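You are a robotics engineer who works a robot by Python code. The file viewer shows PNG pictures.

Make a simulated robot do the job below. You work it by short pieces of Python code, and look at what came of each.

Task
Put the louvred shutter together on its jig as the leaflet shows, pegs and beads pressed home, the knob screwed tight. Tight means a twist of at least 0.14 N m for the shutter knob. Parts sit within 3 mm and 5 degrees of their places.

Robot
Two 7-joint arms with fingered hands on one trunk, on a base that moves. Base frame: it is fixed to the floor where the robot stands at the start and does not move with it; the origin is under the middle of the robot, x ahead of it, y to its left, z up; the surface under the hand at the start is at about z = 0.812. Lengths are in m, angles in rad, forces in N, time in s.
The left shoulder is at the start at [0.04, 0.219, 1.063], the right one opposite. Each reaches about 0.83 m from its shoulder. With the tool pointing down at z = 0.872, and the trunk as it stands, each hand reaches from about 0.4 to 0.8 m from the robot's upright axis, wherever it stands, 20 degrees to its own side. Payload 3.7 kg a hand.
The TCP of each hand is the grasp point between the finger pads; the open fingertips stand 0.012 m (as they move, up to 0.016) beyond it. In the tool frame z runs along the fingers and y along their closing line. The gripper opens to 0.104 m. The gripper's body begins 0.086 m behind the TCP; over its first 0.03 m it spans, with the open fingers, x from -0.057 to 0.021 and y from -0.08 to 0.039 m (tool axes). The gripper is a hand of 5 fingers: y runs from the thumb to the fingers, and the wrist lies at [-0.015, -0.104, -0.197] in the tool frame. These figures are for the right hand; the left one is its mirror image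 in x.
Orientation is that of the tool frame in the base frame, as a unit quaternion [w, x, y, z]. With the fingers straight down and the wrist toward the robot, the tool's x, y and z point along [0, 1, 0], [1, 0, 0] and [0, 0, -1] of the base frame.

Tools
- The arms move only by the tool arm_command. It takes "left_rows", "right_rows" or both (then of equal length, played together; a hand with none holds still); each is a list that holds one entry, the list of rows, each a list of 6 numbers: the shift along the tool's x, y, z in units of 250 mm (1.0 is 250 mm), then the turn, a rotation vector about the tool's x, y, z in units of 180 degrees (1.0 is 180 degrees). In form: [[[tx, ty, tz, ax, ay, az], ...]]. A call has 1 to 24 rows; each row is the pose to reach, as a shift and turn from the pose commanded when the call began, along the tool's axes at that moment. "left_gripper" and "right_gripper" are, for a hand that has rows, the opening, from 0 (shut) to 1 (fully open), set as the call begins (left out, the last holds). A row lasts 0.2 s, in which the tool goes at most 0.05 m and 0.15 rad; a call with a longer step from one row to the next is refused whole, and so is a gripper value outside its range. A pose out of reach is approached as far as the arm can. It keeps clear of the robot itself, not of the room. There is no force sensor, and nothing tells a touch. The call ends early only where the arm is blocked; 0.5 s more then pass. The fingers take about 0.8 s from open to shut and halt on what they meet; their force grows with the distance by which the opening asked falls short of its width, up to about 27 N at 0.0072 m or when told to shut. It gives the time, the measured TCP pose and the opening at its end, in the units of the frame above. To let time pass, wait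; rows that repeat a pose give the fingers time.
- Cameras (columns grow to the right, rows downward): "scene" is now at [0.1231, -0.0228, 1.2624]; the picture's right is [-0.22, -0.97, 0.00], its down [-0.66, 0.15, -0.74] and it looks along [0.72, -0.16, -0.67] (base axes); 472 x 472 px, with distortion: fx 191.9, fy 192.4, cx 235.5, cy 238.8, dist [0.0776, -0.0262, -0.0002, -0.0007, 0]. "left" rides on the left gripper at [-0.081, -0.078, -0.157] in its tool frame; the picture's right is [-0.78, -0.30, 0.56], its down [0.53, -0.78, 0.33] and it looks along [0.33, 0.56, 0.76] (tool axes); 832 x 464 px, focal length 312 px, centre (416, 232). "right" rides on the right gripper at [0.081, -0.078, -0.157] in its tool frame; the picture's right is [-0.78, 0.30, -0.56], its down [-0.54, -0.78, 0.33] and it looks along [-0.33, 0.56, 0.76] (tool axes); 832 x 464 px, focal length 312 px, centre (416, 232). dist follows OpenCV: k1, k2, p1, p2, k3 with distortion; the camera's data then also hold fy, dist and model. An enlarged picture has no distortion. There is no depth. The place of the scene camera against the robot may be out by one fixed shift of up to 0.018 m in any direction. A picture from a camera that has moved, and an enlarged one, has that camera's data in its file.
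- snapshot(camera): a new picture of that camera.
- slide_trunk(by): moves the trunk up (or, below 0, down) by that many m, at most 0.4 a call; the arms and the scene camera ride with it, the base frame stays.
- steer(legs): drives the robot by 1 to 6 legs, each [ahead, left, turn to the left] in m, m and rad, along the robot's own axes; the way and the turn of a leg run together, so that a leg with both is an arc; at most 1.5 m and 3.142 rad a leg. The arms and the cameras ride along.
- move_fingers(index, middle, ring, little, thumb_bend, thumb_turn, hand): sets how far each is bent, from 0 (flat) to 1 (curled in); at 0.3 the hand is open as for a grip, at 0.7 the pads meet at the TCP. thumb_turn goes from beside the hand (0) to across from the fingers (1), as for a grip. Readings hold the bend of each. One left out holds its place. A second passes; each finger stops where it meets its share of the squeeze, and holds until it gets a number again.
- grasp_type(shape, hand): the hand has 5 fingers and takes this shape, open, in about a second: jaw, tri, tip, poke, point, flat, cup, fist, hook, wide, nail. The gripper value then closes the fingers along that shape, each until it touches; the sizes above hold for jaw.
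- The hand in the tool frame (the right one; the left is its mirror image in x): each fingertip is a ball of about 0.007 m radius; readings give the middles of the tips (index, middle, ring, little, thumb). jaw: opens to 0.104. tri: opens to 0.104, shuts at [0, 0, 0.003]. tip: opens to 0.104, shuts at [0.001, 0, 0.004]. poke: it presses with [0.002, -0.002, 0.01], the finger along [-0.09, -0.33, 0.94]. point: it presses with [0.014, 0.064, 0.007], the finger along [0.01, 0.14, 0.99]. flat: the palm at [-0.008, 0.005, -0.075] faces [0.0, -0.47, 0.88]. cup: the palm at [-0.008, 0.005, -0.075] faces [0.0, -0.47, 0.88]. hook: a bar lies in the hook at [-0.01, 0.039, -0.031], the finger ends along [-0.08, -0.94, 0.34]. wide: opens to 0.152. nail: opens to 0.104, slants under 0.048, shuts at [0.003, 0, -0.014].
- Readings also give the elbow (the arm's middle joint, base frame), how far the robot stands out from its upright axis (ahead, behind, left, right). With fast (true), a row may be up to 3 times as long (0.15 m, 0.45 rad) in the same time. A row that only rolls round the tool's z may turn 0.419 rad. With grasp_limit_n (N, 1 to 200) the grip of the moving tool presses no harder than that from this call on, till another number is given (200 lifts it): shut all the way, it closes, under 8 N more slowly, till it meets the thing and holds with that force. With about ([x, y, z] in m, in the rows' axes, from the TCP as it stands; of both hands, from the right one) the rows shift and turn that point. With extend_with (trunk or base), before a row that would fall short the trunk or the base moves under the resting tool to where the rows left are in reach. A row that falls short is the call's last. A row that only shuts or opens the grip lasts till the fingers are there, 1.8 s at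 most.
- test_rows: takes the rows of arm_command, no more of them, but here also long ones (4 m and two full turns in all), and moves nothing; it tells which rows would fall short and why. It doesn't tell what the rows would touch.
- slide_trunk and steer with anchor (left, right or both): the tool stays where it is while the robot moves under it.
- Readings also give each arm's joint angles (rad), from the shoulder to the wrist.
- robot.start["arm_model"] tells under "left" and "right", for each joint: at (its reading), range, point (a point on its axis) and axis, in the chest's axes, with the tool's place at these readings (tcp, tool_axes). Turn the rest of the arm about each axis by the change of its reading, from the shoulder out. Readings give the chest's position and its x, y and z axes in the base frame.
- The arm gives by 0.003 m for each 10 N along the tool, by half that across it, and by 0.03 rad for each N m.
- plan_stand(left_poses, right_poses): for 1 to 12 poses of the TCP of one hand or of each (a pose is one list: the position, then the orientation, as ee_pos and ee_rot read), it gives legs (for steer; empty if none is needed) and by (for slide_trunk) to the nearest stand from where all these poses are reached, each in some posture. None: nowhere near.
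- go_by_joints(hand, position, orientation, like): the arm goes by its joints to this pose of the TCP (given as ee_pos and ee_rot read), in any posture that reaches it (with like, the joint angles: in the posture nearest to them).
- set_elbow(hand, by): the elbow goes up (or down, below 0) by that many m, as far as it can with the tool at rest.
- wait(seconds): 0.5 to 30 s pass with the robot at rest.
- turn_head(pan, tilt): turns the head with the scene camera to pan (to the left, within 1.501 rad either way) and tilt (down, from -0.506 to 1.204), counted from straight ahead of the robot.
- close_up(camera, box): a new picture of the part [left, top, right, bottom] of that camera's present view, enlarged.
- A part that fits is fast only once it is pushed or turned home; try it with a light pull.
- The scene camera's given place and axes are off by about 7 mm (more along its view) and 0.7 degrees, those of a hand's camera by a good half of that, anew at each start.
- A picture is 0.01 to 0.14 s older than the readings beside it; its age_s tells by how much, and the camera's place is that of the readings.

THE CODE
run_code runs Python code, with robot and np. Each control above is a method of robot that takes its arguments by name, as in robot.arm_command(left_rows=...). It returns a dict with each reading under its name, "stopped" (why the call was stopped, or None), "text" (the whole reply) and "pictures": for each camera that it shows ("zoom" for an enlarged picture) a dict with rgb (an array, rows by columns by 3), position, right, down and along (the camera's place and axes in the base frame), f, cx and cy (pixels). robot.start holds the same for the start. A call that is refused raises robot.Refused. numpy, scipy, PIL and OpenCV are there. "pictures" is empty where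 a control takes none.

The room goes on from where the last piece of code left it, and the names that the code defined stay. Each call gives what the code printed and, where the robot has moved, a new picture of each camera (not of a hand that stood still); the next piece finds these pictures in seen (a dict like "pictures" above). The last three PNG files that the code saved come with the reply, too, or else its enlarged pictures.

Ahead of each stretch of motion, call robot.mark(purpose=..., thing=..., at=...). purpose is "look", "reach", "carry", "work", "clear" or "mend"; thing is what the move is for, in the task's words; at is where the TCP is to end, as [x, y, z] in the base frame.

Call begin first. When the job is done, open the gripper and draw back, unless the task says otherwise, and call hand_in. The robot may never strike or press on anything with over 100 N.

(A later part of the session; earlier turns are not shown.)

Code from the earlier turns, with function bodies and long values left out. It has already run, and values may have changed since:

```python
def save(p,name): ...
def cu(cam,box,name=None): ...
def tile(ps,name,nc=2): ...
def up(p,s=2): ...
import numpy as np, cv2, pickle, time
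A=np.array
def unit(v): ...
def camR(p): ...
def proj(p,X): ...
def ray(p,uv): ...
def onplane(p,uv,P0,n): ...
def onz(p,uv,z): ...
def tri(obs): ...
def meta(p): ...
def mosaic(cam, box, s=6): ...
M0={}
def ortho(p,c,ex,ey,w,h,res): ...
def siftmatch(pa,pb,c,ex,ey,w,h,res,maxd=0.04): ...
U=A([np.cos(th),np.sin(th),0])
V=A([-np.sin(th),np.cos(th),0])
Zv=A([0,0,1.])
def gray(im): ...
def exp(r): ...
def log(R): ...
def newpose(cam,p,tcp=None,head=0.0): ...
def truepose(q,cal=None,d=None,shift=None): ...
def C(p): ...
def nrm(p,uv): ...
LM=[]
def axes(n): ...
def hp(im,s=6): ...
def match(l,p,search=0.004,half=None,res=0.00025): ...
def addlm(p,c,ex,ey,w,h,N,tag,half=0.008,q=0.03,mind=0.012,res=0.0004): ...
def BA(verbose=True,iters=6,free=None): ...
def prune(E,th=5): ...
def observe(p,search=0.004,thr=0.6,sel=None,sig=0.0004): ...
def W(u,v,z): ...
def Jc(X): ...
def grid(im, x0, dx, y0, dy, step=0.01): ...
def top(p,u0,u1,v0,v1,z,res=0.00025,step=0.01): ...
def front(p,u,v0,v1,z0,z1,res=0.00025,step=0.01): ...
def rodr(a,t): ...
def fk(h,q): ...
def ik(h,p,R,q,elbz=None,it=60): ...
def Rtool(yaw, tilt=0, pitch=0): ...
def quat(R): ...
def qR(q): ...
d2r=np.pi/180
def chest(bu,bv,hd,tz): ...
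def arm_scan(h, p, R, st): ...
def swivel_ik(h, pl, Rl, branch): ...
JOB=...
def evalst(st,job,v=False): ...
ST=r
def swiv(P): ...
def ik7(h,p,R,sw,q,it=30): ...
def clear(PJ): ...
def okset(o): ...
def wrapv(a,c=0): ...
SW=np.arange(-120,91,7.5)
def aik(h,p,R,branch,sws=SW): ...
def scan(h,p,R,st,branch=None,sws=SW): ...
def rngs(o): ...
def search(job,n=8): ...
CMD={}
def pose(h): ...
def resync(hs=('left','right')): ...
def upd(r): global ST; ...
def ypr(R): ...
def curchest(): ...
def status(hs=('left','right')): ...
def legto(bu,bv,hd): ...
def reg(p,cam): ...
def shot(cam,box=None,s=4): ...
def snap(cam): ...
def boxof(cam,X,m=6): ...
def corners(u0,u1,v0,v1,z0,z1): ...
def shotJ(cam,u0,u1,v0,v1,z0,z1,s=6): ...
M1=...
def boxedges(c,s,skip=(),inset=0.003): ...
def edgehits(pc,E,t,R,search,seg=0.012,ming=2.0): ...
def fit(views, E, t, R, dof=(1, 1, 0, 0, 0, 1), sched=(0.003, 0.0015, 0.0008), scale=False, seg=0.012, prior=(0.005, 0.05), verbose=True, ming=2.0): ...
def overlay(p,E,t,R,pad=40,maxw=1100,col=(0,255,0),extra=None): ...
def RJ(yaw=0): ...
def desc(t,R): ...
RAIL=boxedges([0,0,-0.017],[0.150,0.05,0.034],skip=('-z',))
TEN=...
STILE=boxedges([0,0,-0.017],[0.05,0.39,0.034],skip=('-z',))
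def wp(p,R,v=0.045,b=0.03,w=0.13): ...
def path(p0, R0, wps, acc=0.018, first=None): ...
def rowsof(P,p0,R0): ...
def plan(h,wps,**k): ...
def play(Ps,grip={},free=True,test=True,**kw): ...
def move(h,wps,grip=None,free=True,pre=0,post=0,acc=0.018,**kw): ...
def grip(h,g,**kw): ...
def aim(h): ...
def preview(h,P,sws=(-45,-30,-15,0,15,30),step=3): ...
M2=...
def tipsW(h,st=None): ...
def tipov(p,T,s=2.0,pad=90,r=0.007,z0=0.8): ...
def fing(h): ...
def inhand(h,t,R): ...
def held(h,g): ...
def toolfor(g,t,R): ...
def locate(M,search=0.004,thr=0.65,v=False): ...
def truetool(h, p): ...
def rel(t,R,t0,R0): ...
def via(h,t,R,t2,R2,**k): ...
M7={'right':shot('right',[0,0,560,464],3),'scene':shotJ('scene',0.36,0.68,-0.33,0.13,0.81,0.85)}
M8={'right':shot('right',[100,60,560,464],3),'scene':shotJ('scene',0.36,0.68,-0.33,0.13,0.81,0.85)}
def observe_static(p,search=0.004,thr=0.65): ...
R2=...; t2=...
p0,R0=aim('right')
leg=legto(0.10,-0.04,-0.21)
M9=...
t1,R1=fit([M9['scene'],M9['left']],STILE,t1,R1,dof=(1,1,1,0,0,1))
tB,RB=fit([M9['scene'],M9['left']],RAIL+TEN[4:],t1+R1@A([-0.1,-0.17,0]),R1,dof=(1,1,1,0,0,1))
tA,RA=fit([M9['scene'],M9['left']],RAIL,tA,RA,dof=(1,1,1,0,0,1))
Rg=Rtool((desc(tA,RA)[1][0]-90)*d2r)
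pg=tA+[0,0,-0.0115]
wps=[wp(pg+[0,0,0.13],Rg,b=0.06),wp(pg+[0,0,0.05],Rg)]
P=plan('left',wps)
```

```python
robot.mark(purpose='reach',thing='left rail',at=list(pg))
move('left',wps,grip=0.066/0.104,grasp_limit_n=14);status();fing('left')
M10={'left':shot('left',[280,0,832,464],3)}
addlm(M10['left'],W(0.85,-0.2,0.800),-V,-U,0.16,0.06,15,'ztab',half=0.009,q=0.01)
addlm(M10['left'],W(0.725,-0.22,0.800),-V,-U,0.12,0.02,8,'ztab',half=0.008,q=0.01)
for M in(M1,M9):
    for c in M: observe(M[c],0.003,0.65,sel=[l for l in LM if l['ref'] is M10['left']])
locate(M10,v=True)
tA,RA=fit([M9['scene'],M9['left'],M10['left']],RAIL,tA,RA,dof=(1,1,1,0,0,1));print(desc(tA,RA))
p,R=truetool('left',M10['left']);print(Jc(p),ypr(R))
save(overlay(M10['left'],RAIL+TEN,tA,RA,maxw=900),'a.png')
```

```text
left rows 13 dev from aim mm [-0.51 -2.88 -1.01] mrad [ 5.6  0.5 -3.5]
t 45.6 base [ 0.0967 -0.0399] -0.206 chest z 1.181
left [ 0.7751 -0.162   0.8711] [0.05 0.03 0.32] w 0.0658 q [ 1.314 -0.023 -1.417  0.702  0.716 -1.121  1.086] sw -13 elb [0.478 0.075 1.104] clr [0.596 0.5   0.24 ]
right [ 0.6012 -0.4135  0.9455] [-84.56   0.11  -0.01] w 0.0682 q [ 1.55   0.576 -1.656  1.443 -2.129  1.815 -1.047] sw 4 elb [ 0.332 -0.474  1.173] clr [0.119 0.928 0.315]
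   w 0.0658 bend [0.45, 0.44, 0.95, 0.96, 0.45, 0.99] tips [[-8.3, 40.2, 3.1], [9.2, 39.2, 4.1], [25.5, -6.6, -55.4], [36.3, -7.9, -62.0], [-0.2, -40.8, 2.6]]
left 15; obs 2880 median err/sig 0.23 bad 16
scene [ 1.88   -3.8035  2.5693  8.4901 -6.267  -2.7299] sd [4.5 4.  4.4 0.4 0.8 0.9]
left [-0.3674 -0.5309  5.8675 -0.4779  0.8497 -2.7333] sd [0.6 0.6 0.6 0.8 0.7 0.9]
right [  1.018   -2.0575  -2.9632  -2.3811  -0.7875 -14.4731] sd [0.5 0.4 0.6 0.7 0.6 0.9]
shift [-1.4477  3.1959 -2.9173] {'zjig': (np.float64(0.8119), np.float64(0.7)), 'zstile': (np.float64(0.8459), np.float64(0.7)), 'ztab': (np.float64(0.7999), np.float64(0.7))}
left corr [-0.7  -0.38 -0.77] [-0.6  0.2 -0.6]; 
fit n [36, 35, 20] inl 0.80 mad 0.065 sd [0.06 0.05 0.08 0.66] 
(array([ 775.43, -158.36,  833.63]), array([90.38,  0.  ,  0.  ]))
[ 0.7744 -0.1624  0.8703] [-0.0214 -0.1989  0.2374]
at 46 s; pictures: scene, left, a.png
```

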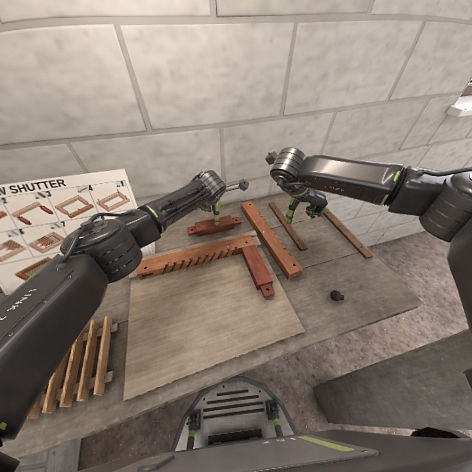

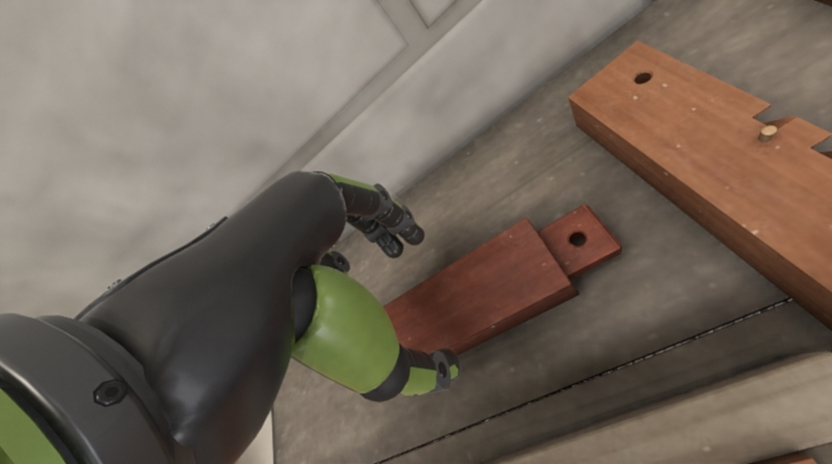

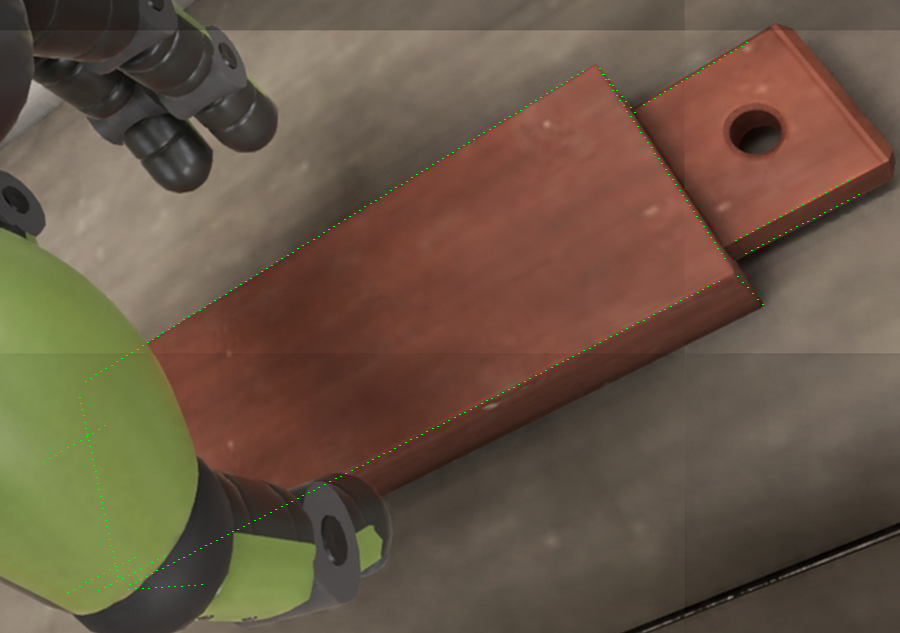

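```python
Rg=Rtool((desc(tA,RA)[1][0]-90)*d2r);pg=tA+[0,0,-0.0115]
move('left',[via('left',p,R,pg+[0,0,0.025],Rg,v=0.025,b=0.015),via('left',p,R,pg,Rg,v=0.02)],grip=0.058/0.104);fing('left')
grip('left',0.036/0.104);fing('left');status(['left'])
M11={'left':shot('left',[280,150,640,420],3)}
tA,RA=fit([M11['left']],RAIL+TEN,tA,RA,dof=(1,1,1,1,1,1),sched=(0.004,0.002,0.001));print(desc(tA,RA))
save(overlay(M11['left'],RAIL+TEN,tA,RA,maxw=900),'a.png')
```

```text
left rows 3 dev from aim mm [-0.22  1.03 -0.19] mrad [-3.3  0.1 -1.3]
   w 0.0578 bend [0.47, 0.48, 0.95, 0.96, 0.48, 1.0] tips [[-9.3, 36.3, 4.4], [9.0, 36.0, 3.3], [25.5, -6.6, -55.4], [36.8, -7.0, -62.4], [1.0, -37.1, 2.7]]
left rows 1 dev from aim mm [-0.06  0.29  0.1 ] mrad [0. 0. 0.]
   w 0.0432 bend [0.53, 0.53, 0.98, 0.99, 0.54, 1.0] tips [[-8.8, 28.8, 4.4], [9.2, 29.2, 3.8], [24.8, -6.9, -59.8], [36.1, -8.4, -66.7], [-0.5, -31.0, 2.4]]
t 47.7 base [ 0.0967 -0.0399] -0.206 chest z 1.181
left [ 0.7759 -0.1567  0.8228] [ 0.37  0.23 -0.1 ] w 0.0432 q [ 1.241 -0.066 -1.421  0.581  0.675 -1.014  1.086] sw -15 elb [0.468 0.064 1.082] clr [0.597 0.5   0.192]
fit n [35] inl 0.77 mad 0.044 sd [0.07 0.11 0.23 4.17 3.36 1.38] 
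(array([ 774.76, -158.12,  833.95]), array([90.36,  0.24,  0.59]))
at 48 s; pictures: scene, left, a.png
```

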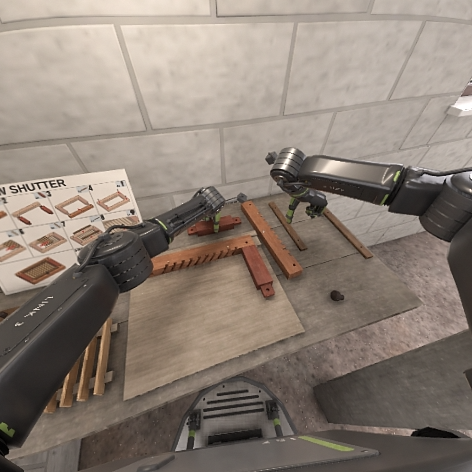

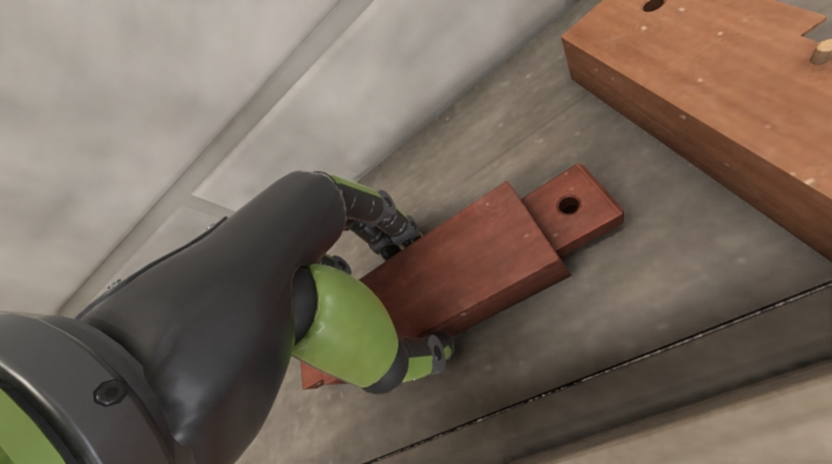

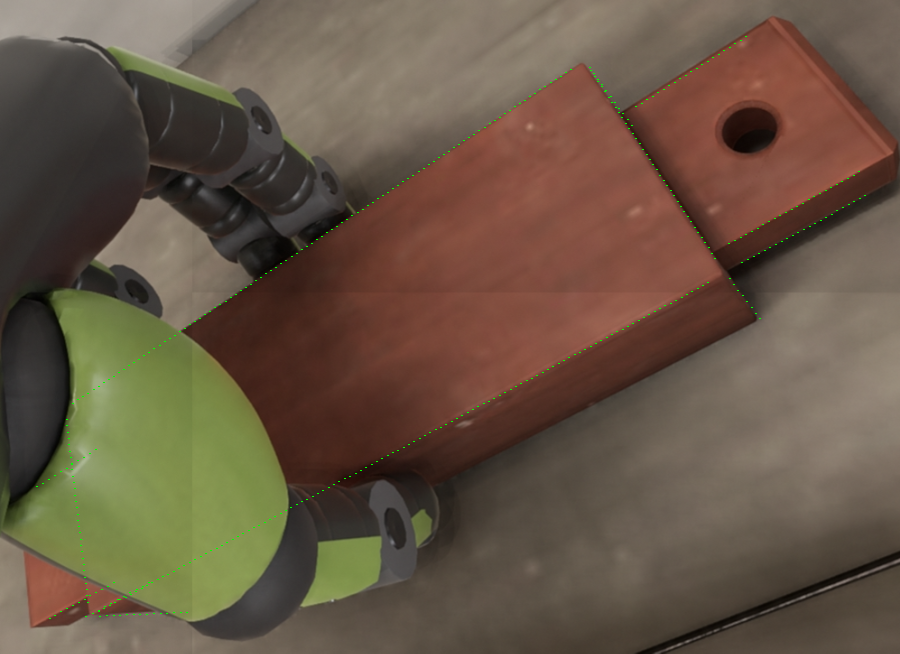

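```python
gA=inhand('left',tA,RA)
pa,Ra=toolfor(gA,t1+R1@A([-0.143,0.17,0.007]),R1)
robot.mark(purpose='carry',thing='left rail',at=list(pa+U*0.043-Zv*0.007))
p0,R0=aim('left')
wps=[wp(p0+[0,0,0.085],R0,v=0.03,b=0.03),wp([pa[0],pa[1],0.908],Ra,b=0.025),wp(pa,Ra,v=0.02)]
P=plan('left',wps);preview('left',P,step=3)
move('left',wps);status(['left']);fing('left')
```

```text
[ 0.777 -0.155  0.836] [ 1.  0. -0.] mg [0.28 0.32 0.34 0.34 0.33 0.3 ] pillar [0.59 0.6  0.6  0.6  0.6  0.6 ] wall 0.6
[ 0.756 -0.137  0.909] [-6.  0. -0.] mg [0.46 0.53 0.57 0.58 0.56 0.46] pillar [0.61 0.61 0.61 0.61 0.61 0.61] wall 0.53
[ 0.69  -0.077  0.909] [-27.  -0.  -0.] mg [0.6  0.71 0.85 0.95 0.66 0.39] pillar [0.64 0.64 0.64 0.64 0.64 0.64] wall 0.42
[ 0.623 -0.017  0.909] [-49.  -0.  -0.] mg [0.6  0.66 0.66 0.66 0.6  0.27] pillar [0.68 0.68 0.68 0.68 0.68 0.68] wall 0.33
[0.556 0.042 0.909] [-70.  -0.  -0.] mg [0.49 0.49 0.49 0.49 0.49 0.11] pillar [0.68 0.68 0.68 0.68 0.68 0.68] wall 0.27
[0.496 0.096 0.894] [-89.  -0.   0.] mg [0.4  0.42 0.42 0.42 0.42 0.17] pillar [0.68 0.68 0.68 0.68 0.68 0.68] wall 0.23
[0.495 0.097 0.843] [-89.  -0.   0.] mg [0.47 0.48 0.48 0.48 0.48 0.06] pillar [0.68 0.68 0.68 0.68 0.68 0.68] wall 0.23
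left rows 19 dev from aim mm [2.61 0.32 0.44] mrad [2.4 0.1 3.6]
t 52.7 base [ 0.0967 -0.0399] -0.206 chest z 1.1819
left [0.4969 0.0951 0.8423] [-89.5   -0.22   0.13] w 0.0435 q [ 1.018  1.243 -1.424  2.032  1.684 -0.782 -0.768] sw 5 elb [0.347 0.433 1.121] clr [0.682 0.232 0.211]
   w 0.0435 bend [0.53, 0.53, 1.0, 1.0, 0.54, 1.0] tips [[-8.8, 28.8, 4.4], [8.1, 29.7, 4.0], [24.7, -4.5, -65.1], [37.4, -6.0, -69.5], [-0.5, -31.0, 2.4]]
at 53 s; pictures: scene, left
```

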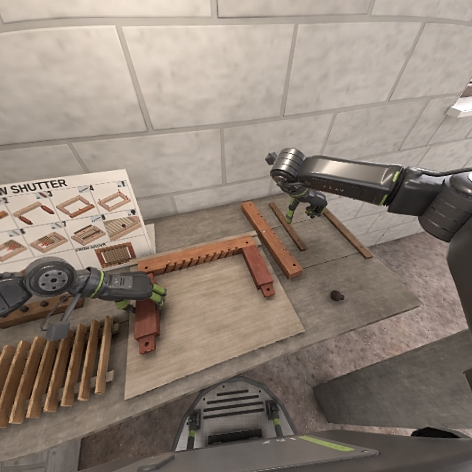

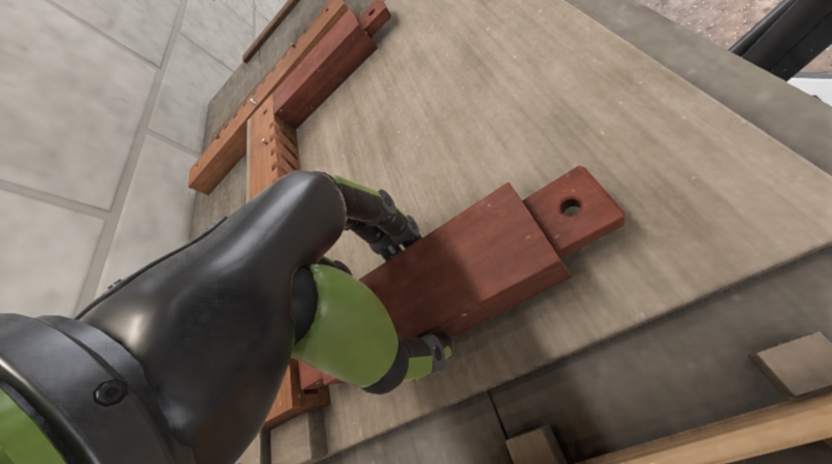

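```python
M12={'left':shot('left',[230,0,832,464],3),'scene':shotJ('scene',0.32,0.68,-0.30,0.16,0.81,0.85)}
addlm(M12['left'],W(0.42,-0.05,0.812),-V,-U,0.2,0.18,30,'zjig',half=0.008,q=0.01)
observe(M9['scene'],0.003,0.65,sel=[l for l in LM if l['ref'] is M12['left']])
locate(M12,v=True)
t1,R1=fit([M9['scene'],M9['left'],M12['scene']],STILE,t1,R1,dof=(1,1,1,0,0,1));print(desc(t1,R1))
tA,RA=fit([M12['left'],M12['scene']],RAIL+TEN,*held('left',gA),dof=(1,1,1,1,1,1));print(rel(tA,RA,t1,R1))
tile([overlay(M12['left'],RAIL+TEN,tA,RA,maxw=900,pad=100,extra=[(STILE,t1,R1,(0,255,255))]),overlay(M12['scene'],RAIL+TEN,tA,RA,maxw=800,pad=80,extra=[(STILE,t1,R1,(0,255,255))])],'a.png')
```

```text
left 90; scene 139; obs 3140 median err/sig 0.23 bad 18
scene [ 1.4783 -3.9557  3.0978  8.43   -5.5226 -1.827 ] sd [4.5 4.  4.3 0.4 0.7 0.7]
left [-0.5608 -1.1827  6.3219  0.1735  1.3064 -1.6058] sd [0.5 0.4 0.6 0.7 0.6 0.8]
right [  0.9495  -2.3475  -2.9238  -3.0233  -0.4335 -13.581 ] sd [0.5 0.4 0.6 0.6 0.5 0.8]
shift [-1.356   3.3497 -2.5493] {'zjig': (np.float64(0.812), np.float64(0.7)), 'zstile': (np.float64(0.8459), np.float64(0.7)), 'ztab': (np.float64(0.7999), np.float64(0.7))}
left corr [-0.36 -0.61 -0.33] [ 0.3 -0.3 -1. ]; scene corr [ 0.07 -0.05  0.12] [0.3 0.1 0.1]; 
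fit n [72, 62, 69] inl 0.93 mad 0.074 sd [0.03 0.05 0.05 0.18] 
(array([636.75, -72.94, 846.04]), array([0.35, 0.  , 0.  ]))
fit n [37, 38] inl 0.72 mad 0.156 sd [0.07 0.05 0.1  4.21 1.7  0.68] 
(array([-140.57,  169.97,    7.22]), array([-0.14, -0.94, -0.48]))
at 53 s; pictures: a.png
```

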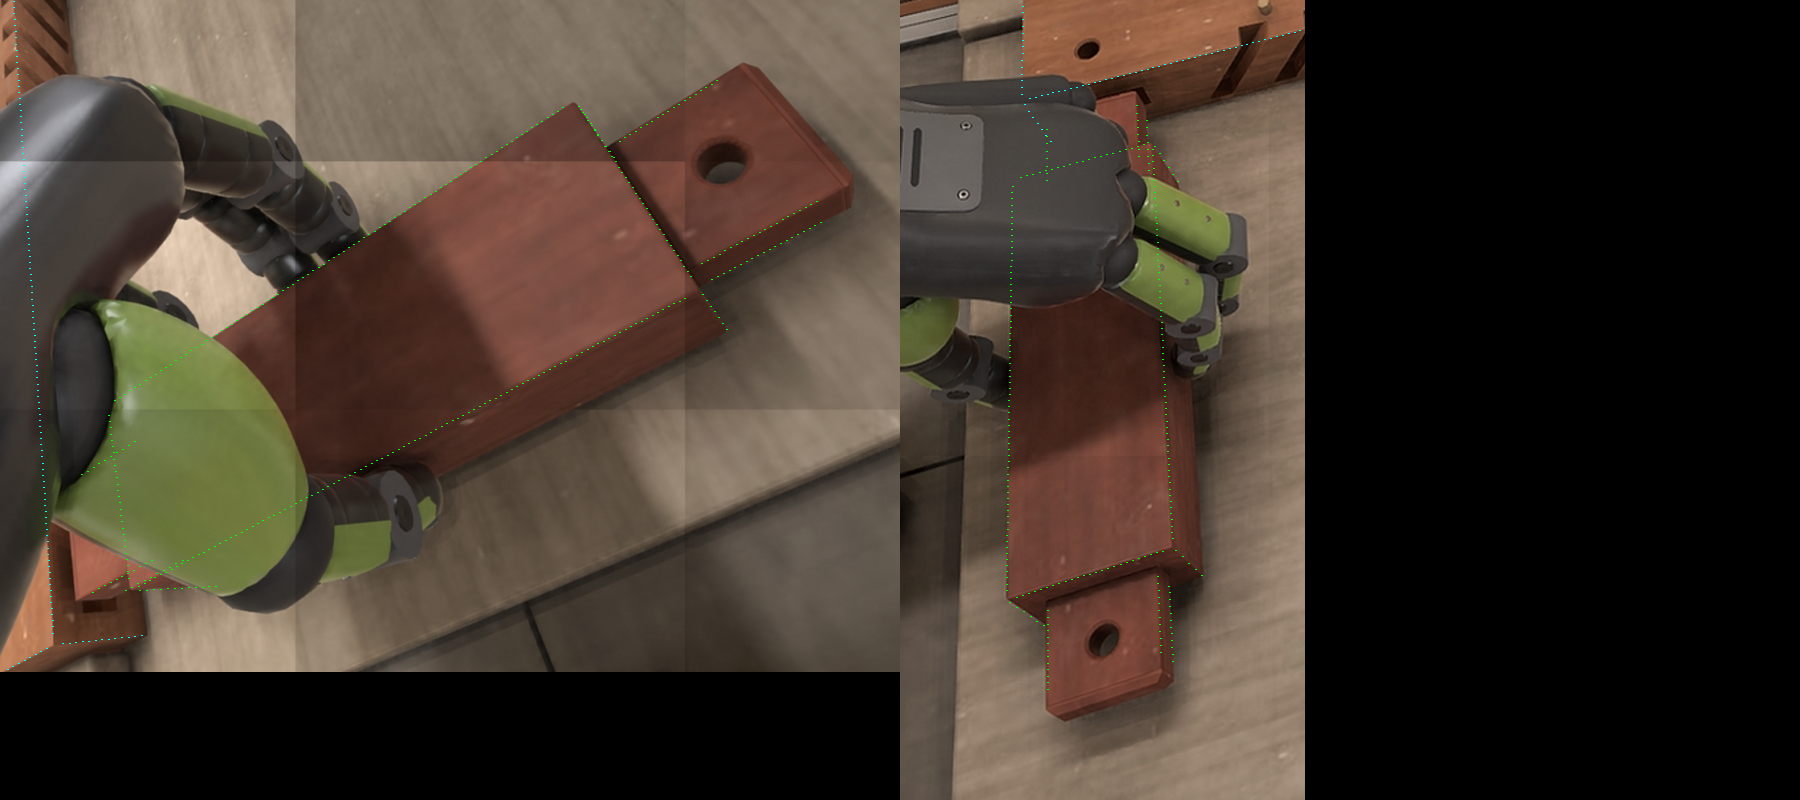

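```python
robot.mark(purpose='work',thing='left rail',at=list(via('left',tA,RA,t1+R1@A([-0.1,0.17,0]),R1)['p']))
wps=[via('left',tA,RA,t1+R1@A([-0.139,0.17,-0.0002]),R1,v=0.006,b=0.002),via('left',tA,RA,t1+R1@A([-0.126,0.17,-0.0002]),R1,v=0.006,b=0.003),via('left',tA,RA,t1+R1@A([-0.0985,0.17,-0.0003]),R1,v=0.010)]
move('left',wps,free=False);status(['left']);fing('left')
M13={'left':shot('left',[230,0,832,464],3),'scene':shotJ('scene',0.32,0.68,-0.30,0.16,0.81,0.85)}
locate(M13)
tt,RR=fit([M13['scene']],STILE,t1,R1);print(rel(tt,RR,t1,R1))
tA,RA=fit([M13['left'],M13['scene']],RAIL+TEN[4:],t1+R1@A([-0.1,0.17,0]),R1,dof=(1,1,1,1,1,1));print(rel(tA,RA,t1,R1))
tile([overlay(M13['left'],RAIL,tA,RA,maxw=900,pad=200),overlay(M13['scene'],RAIL+TEN[4:],tA,RA,maxw=800,pad=80)],'a.png')
```

```text
left rows 7 dev from aim mm [-0.34  1.6   1.35] mrad [-4.   0.1 -4.5]
t 54.5 base [ 0.0967 -0.0399] -0.206 chest z 1.1791
left [0.5384 0.0971 0.8361] [-89.61   0.04  -0.81] w 0.0435 q [ 1.08   1.159 -1.447  1.855  1.796 -0.841 -0.88 ] sw 4 elb [0.369 0.417 1.113] clr [0.683 0.248 0.203]
   w 0.0435 bend [0.53, 0.53, 1.0, 1.0, 0.54, 1.0] tips [[-8.8, 28.8, 4.4], [8.1, 29.7, 4.0], [24.7, -4.5, -65.1], [37.4, -6.0, -69.5], [-0.5, -31.0, 2.4]]
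left 80; scene 144; left corr [-0.61  0.69 -0.21] [0.2 1.2 0.9]; scene corr [0.06 0.04 0.1 ] [ 0.2  0.  -0.1]; 
fit n [64] inl 0.88 mad 0.076 sd [0.04 0.09 0.37] 
(array([ 0.27, -0.2 ,  0.  ]), array([-0.11,  0.  ,  0.  ]))
fit n [28, 36] inl 0.66 mad 0.158 sd [0.11 0.07 0.09 5.07 1.56 0.83] 
(array([-99.19, 170.8 ,   0.81]), array([-0.65,  0.84,  0.02]))
at 54 s; pictures: scene, left, a.png
```

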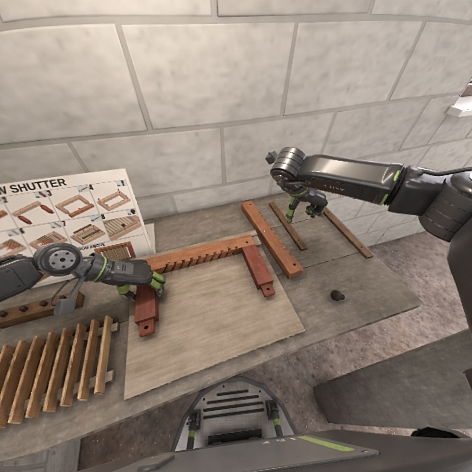

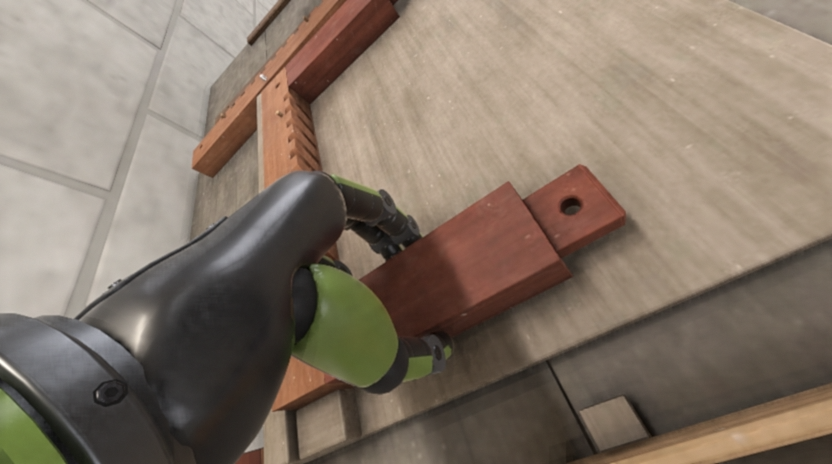

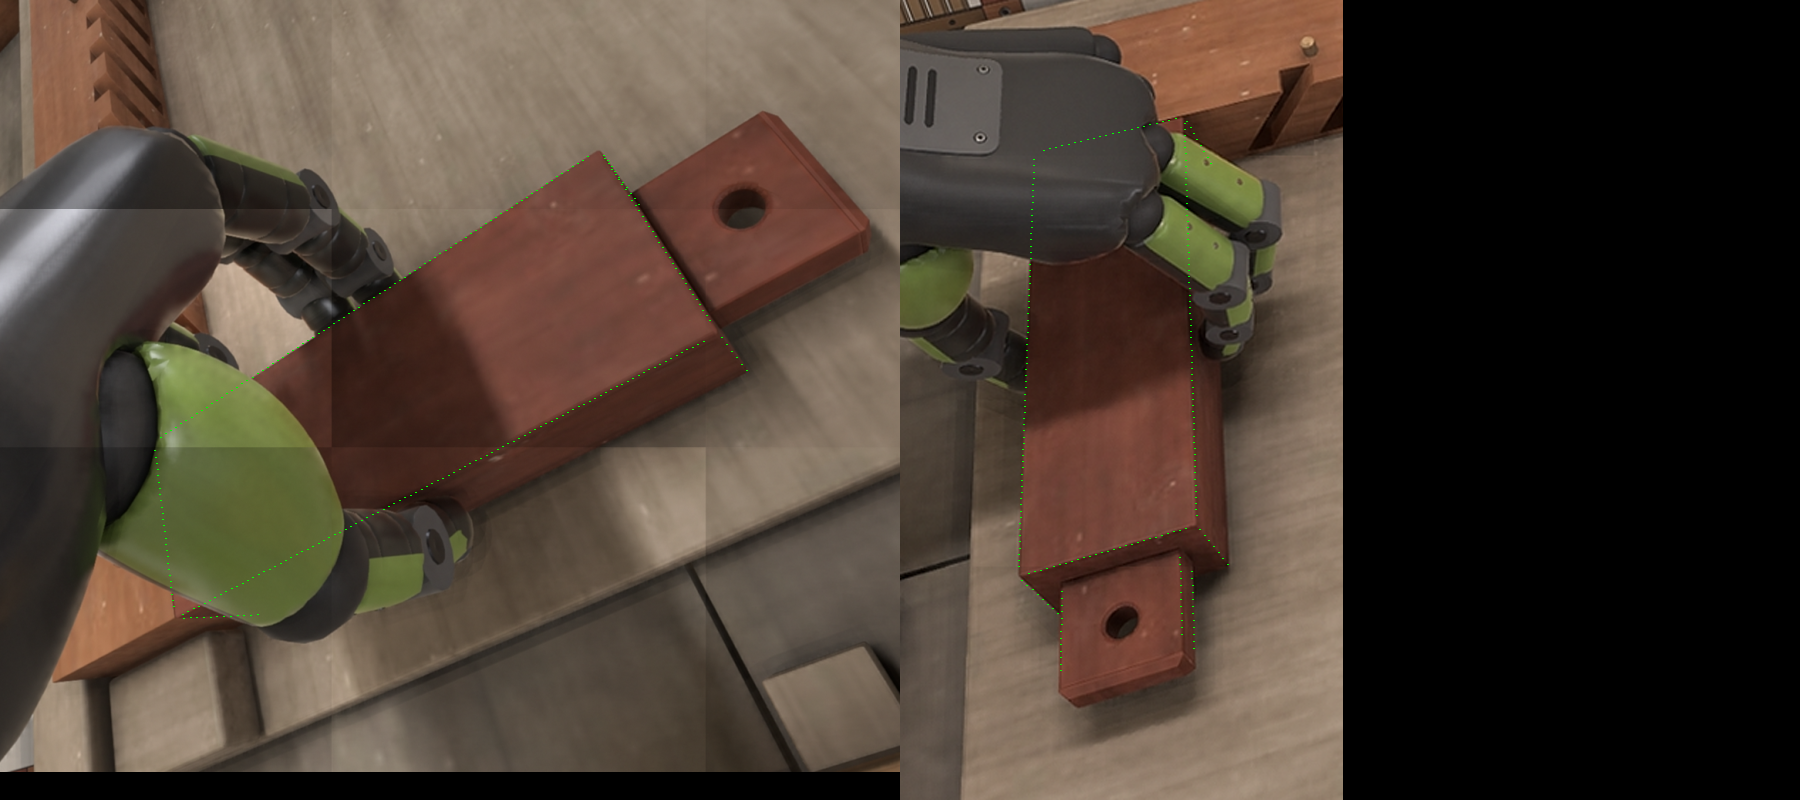

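```python
move('left',[via('left',tA,RA,t1+R1@A([-0.0990,0.1696,-0.0002]),R1,v=0.004)],free=False)
p0,R0=aim('left')
robot.mark(purpose='clear',thing='left rail',at=list(W(0.52,0.24,0.97)))
wps=[wp(p0+[0,0,0.05],R0,v=0.025,b=0.025),wp(W(0.53,0.23,0.96),Rtool(-50*d2r))]
P=plan('left',wps);preview('left',P,step=3)
move('left',wps,grip=0.062/0.104,pre=3);status()
```

```text
left rows 2 dev from aim mm [-1.79  1.35  1.53] mrad [-2.1  0.7 -3.9]
[0.536 0.114 0.895] [-83.  -0.   0.] mg [0.41 0.54 0.54 0.54 0.46 0.16] pillar [0.68 0.68 0.68 0.68 0.68 0.68] wall 0.23
[0.531 0.187 0.936] [-63.  -0.  -0.] mg [0.4  0.41 0.41 0.41 0.41 0.41] pillar [0.68 0.68 0.68 0.68 0.68 0.68] wall 0.19
[0.528 0.232 0.961] [-50.  -0.  -0.] mg [0.37 0.37 0.37 0.37 0.37 0.37] pillar [0.68 0.68 0.68 0.68 0.68 0.68] wall 0.18
left rows 12 dev from aim mm [0.41 2.33 0.4 ] mrad [-9.  -4.3  0.6]
t 58.5 base [ 0.0967 -0.0399] -0.208 chest z 1.1792
left [0.5304 0.2323 0.9604] [-49.96  -0.55  -0.15] w 0.0634 q [ 1.176  1.716 -1.295  2.138  1.751 -0.812 -0.319] sw 6 elb [0.226 0.482 1.195] clr [0.682 0.183 0.327]
right [ 0.6011 -0.4114  0.9457] [-84.56  -0.12  -0.11] w 0.0682 q [ 1.55   0.572 -1.656  1.433 -2.129  1.813 -1.054] sw 4 elb [ 0.331 -0.471  1.173] clr [0.12  0.926 0.314]
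at 59 s; pictures: scene, left
```

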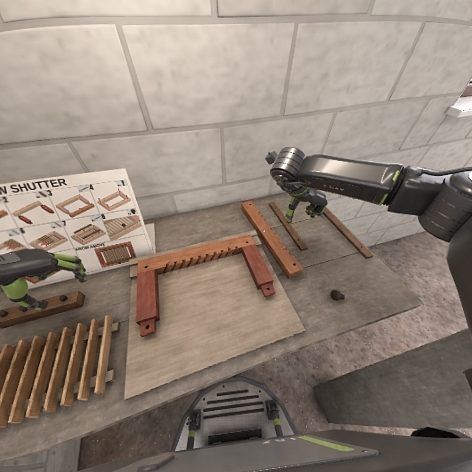

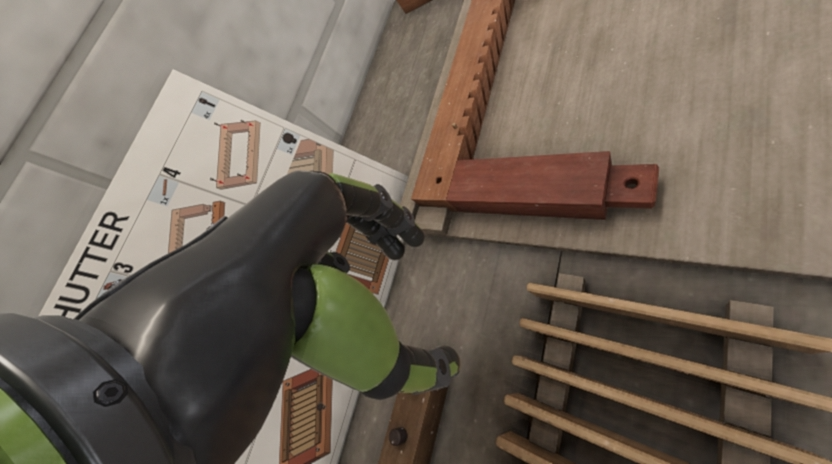

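```python
M14={'left':shot('left',[380,0,832,464],3),'scene':shotJ('scene',0.32,0.88,-0.52,0.16,0.80,0.85)}
locate(M14)
t1,R1=fit([M14['scene'],M14['left']],STILE,t1,R1,dof=(1,1,1,0,0,1));print(desc(t1,R1))
tA,RA=fit([M14['left'],M14['scene']],RAIL+TEN[4:],t1+R1@A([-0.1,0.17,0]),R1,dof=(1,1,1,0,0,1));print(rel(tA,RA,t1,R1))
tB,RB=fit([M14['scene']],RAIL+TEN[4:],t1+R1@A([-0.1,-0.17,0]),R1,dof=(1,1,0,0,0,1));print(rel(tB,RB,t1,R1))
t2,R2=fit([M14['scene'],M9['right'],M9['left']],STILE,t2,R2,dof=(1,1,1,0,0,1));print(desc(t2,R2))
y2=desc(t2,R2)[1][0]
for pitch in(10,-10):
    Rp=Rtool((y2-180)*d2r,0,pitch*d2r);print(pitch,Jc(Rp[:,2]));preview('right',[(t2+R2@A([0,-0.037,-0.008]),Rp)])
Rg=Rtool((y2-180)*d2r);preview('right',[(t2+R2@A([-0.012,-0.007,-0.008]),Rg)])
save(top(M14['scene'],0.40,0.68,-0.31,0.16,0.846,0.0003),'a.png')
```

```text
left 87; scene 230; left corr [0.67 0.52 0.05] [ 0.4 -0.9  0.8]; scene corr [0.02 0.12 0.06] [-0. -0.  0.]; 
fit n [68, 53] inl 0.90 mad 0.091 sd [0.11 0.06 0.14 0.32] 
(array([637.06, -73.17, 845.83]), array([0.24, 0.  , 0.  ]))
fit n [40, 43] inl 0.89 mad 0.135 sd [0.06 0.05 0.1  0.79] 
(array([-99.79, 170.37,   0.01]), array([0.05, 0.  , 0.  ]))
fit n [36] inl 0.75 mad 0.148 sd [0.09 0.06 1.01] 
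(array([-100.07, -170.65,    0.  ]), array([0.08, 0.  , 0.  ]))
fit n [76, 51, 33] inl 0.97 mad 0.049 sd [0.02 0.05 0.05 0.15] 
(array([ 669.74, -340.81,  833.76]), array([95.02,  0.  ,  0.  ]))
10 [ 0.173   0.0152 -0.9848]
[ 0.707 -0.338  0.826] [-85.   0.  10.] mg [-0.2   0.05  0.28  0.52  0.51  0.42] pillar [0.23 0.22 0.22 0.21 0.22 0.22] wall 0.98
-10 [-0.173  -0.0152 -0.9848]
[ 0.707 -0.338  0.826] [-85.   0. -10.] far
[ 0.678 -0.352  0.826] [-85.   0.   0.] mg [-0.16  0.09  0.34  0.45  0.52  0.42] pillar [0.23 0.22 0.21 0.21 0.22 0.22] wall 0.99
at 59 s; pictures: a.png
```

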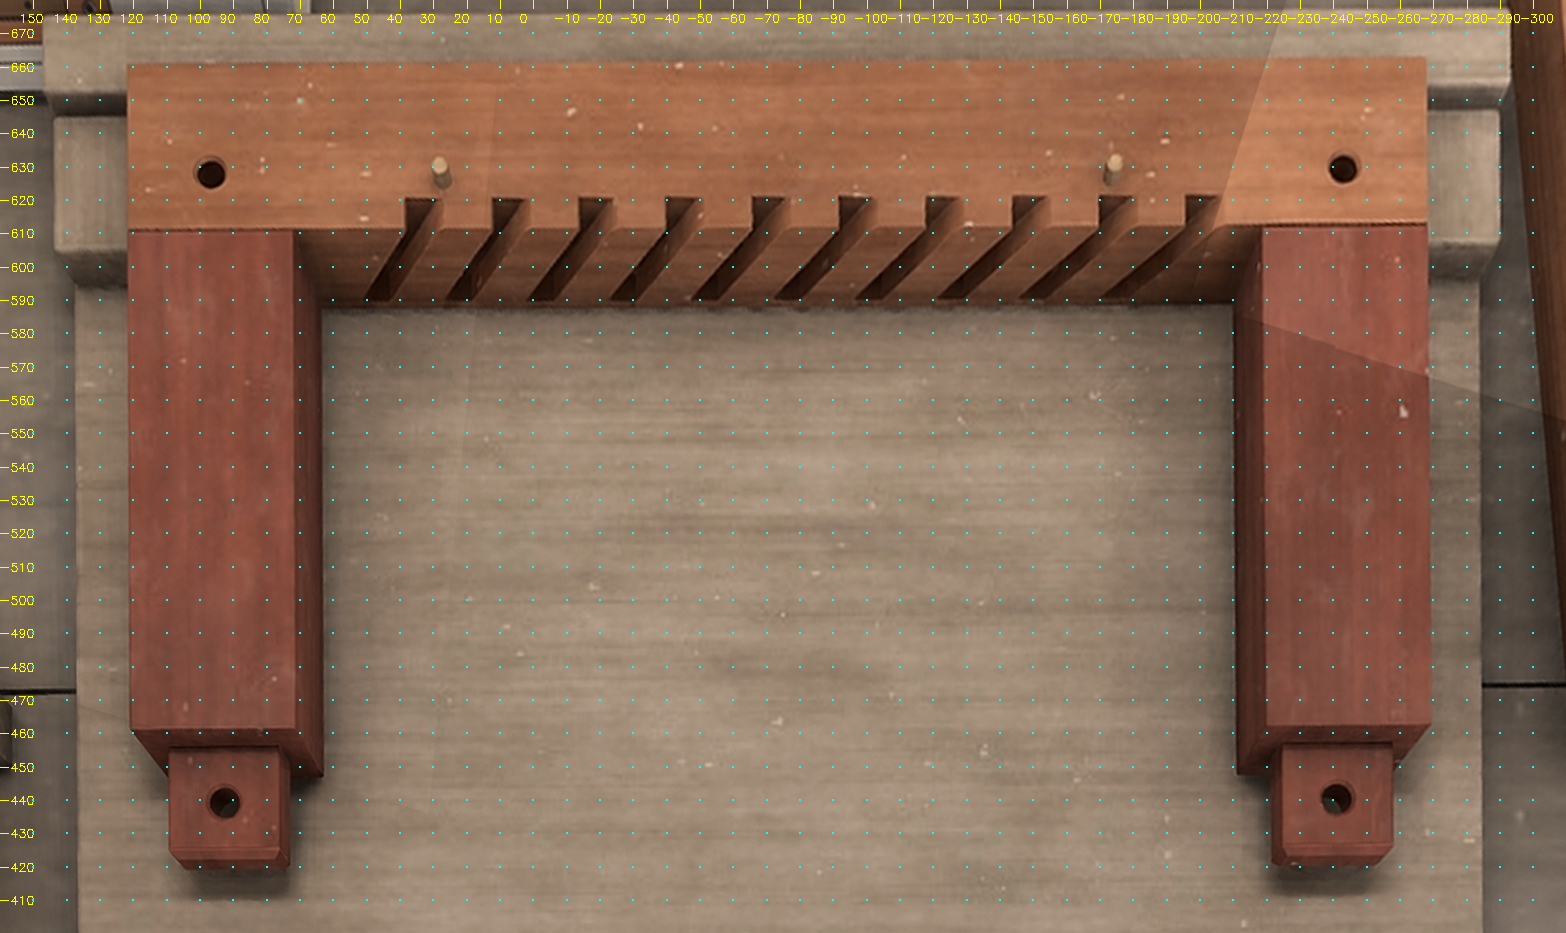

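```python
Rp=Rtool((y2-180)*d2r,0,10*d2r);pp=t2+R2@A([0,-0.042,-0.007])
robot.mark(purpose='reach',thing='second stile',at=list(t2+R2@A([-0.012,-0.007,-0.008])))
wps=[wp(pp+[0,0,0.06],Rp,b=0.03),wp(pp,Rp,v=0.018,b=0.003),wp(pp+R2@A([-0.021,0,0]),Rp,v=0.008)]
P=plan('right',wps);preview('right',P,step=3)
move('right',wps);status(['right']);fing('right')
M15={'right':shot('right',[0,60,600,464],3),'scene':shotJ('scene',0.45,0.88,-0.52,-0.2,0.80,0.85)}
locate(M15)
t2,R2=fit([M15['scene'],M15['right']],STILE,t2+R2@A([-0.012,0,0]),R2@exp([0,0,-0.035]),sched=(0.006,0.004,0.002,0.001));print(desc(t2,R2))
p,R=truetool('right',M15['right']);print(Jc(p),ypr(R))
tile([overlay(M15['right'],STILE,t2,R2,maxw=1000),overlay(M15['scene'],STILE,t2,R2,maxw=700)],'a.png')
```

```text
[ 0.611 -0.407  0.942] [-85.  -0.   1.] mg [-0.11 -0.04  0.06  0.19  0.34  0.4 ] pillar [0.16 0.14 0.13 0.13 0.13 0.15] wall 1.08
[ 0.695 -0.349  0.895] [-85.  -0.   8.] mg [-0.16  0.09  0.31  0.4   0.5   0.44] pillar [0.21 0.2  0.2  0.19 0.2  0.21] wall 1.01
[ 0.712 -0.337  0.832] [-85.   0.  10.] mg [-0.19  0.05  0.29  0.51  0.5   0.42] pillar [0.23 0.22 0.22 0.22 0.22 0.23] wall 0.98
[ 0.713 -0.358  0.827] [-85.   0.  10.] mg [-0.19  0.05  0.28  0.52  0.52  0.42] pillar [0.23 0.22 0.21 0.21 0.22 0.22] wall 0.99
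right rows 10 dev from aim mm [-1.75  1.28 -0.96] mrad [-0.1  2.1  3. ]
t 61.0 base [ 0.0967 -0.0399] -0.206 chest z 1.1795
right [ 0.7117 -0.3568  0.8258] [-84.81   0.01   9.88] w 0.0682 q [ 1.333  0.148 -1.712  0.749 -2.278  1.4   -1.03 ] sw 5 elb [ 0.388 -0.351  1.103] clr [0.212 0.922 0.188]
   w 0.0682 bend [0.44, 0.44, 0.95, 0.96, 0.44, 0.99] tips [[9.2, 39.9, 4.4], [-9.6, 39.6, 4.1], [-24.9, -7.2, -55.7], [-36.4, -8.2, -62.2], [-0.4, -42.7, 2.8]]
right 46; scene 27; right corr [-0.65 -0.77 -0.79] [0.2 0.7 1.5]; scene corr [-0.22  0.15  0.16] [ 0.  -0.1 -0. ]; 
fit n [63, 38] inl 0.82 mad 0.078 sd [0.02 0.07 0.19] 
(array([ 669.67, -349.07,  833.76]), array([93.37,  0.  ,  0.  ]))
[ 0.711  -0.3575  0.825 ] [-84.7978   0.0625   9.8815]
at 61 s; pictures: scene, right, a.png
```

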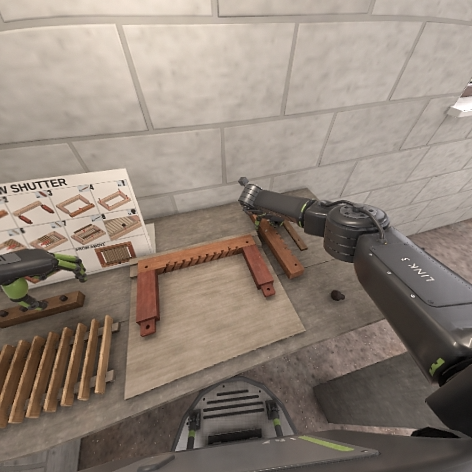

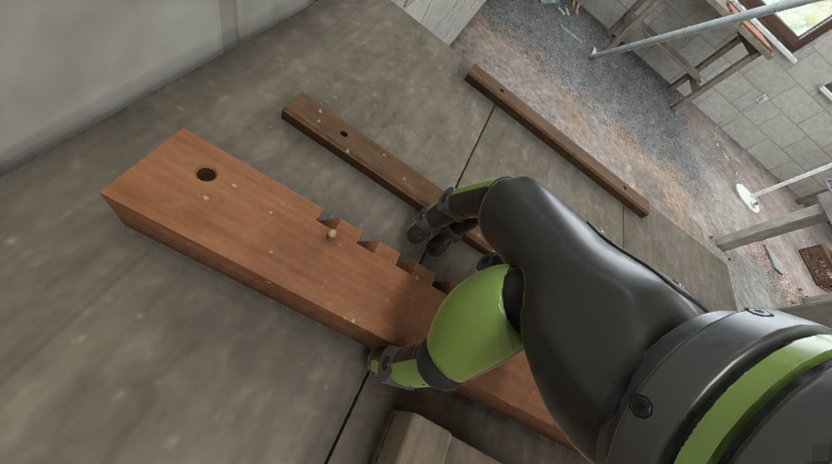

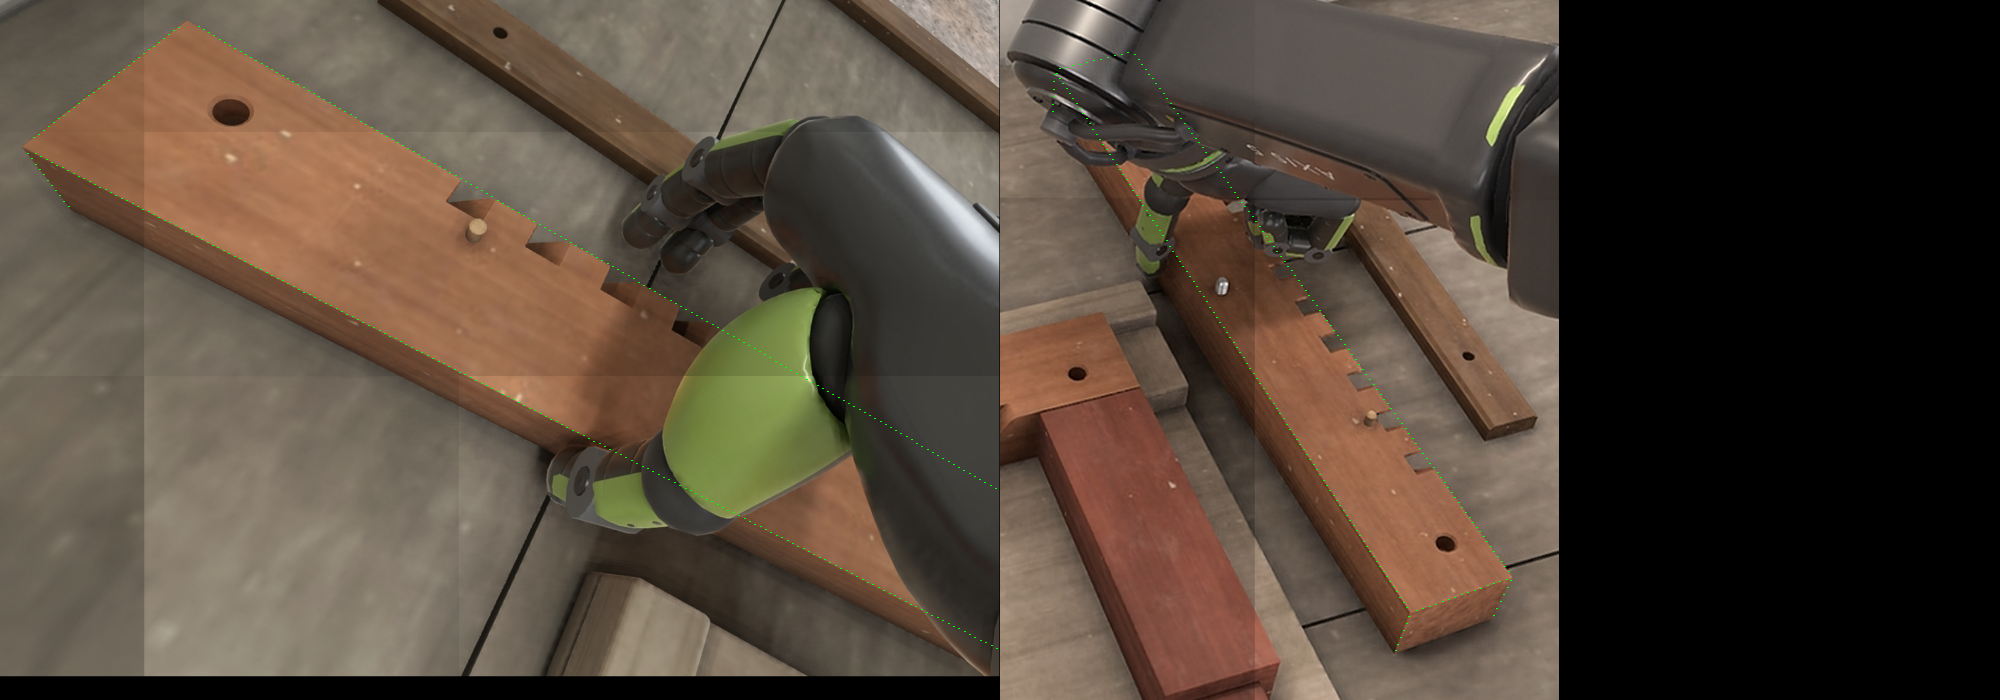

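```python
y2=desc(t2,R2)[1][0];Rg=Rtool((y2-180)*d2r);pg=t2+R2@A([-0.0008,-0.0068,-0.0075])
wps=[via('right',p,R,t2+R2@A([-0.001,-0.034,-0.0075]),Rtool((y2-180)*d2r,0,8*d2r),v=0.008,b=0.005),via('right',p,R,pg,Rg,v=0.012,w=0.10)]
move('right',wps,grip=0.056/0.104);status(['right']);fing('right')
M15={'right':shot('right',[0,60,600,464],3)}
locate(M15)
t2,R2=fit([M15['right']],STILE,t2,R2);print(desc(t2,R2))
p,R=truetool('right',M15['right']);print(Jc(p),ypr(R),R2.T@(p-t2))
save(overlay(M15['right'],STILE,t2,R2,maxw=1400),'a.png')
```

```text
right rows 8 dev from aim mm [-0.03  0.15 -0.01] mrad [-1.2  1.8 -1.9]
t 63.0 base [ 0.0967 -0.0399] -0.206 chest z 1.1795
right [ 0.6773 -0.3486  0.8269] [-86.74  -0.12  -0.11] w 0.0565 q [ 1.344  0.122 -1.709  0.737 -2.199  1.562 -1.114] sw 4 elb [ 0.391 -0.344  1.107] clr [0.216 0.91  0.196]
   w 0.0565 bend [0.48, 0.48, 0.95, 0.96, 0.48, 1.0] tips [[8.8, 34.5, 3.3], [-7.6, 34.4, 4.4], [-25.0, -6.9, -54.8], [-35.5, -7.8, -61.4], [-0.3, -35.6, 3.4]]
right 37; right corr [-0.28 -1.31 -0.22] [-1.   0.6 -0.2]; 
fit n [41] inl 0.93 mad 0.015 sd [0.04 0.12 0.34] 
(array([ 669.78, -349.47,  833.76]), array([93.29,  0.  ,  0.  ]))
[ 0.677  -0.3499  0.8267] [-86.7661  -0.0369  -0.0212] [-0.0008 -0.0072 -0.0071]
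at 63 s; pictures: scene, right, a.png
```

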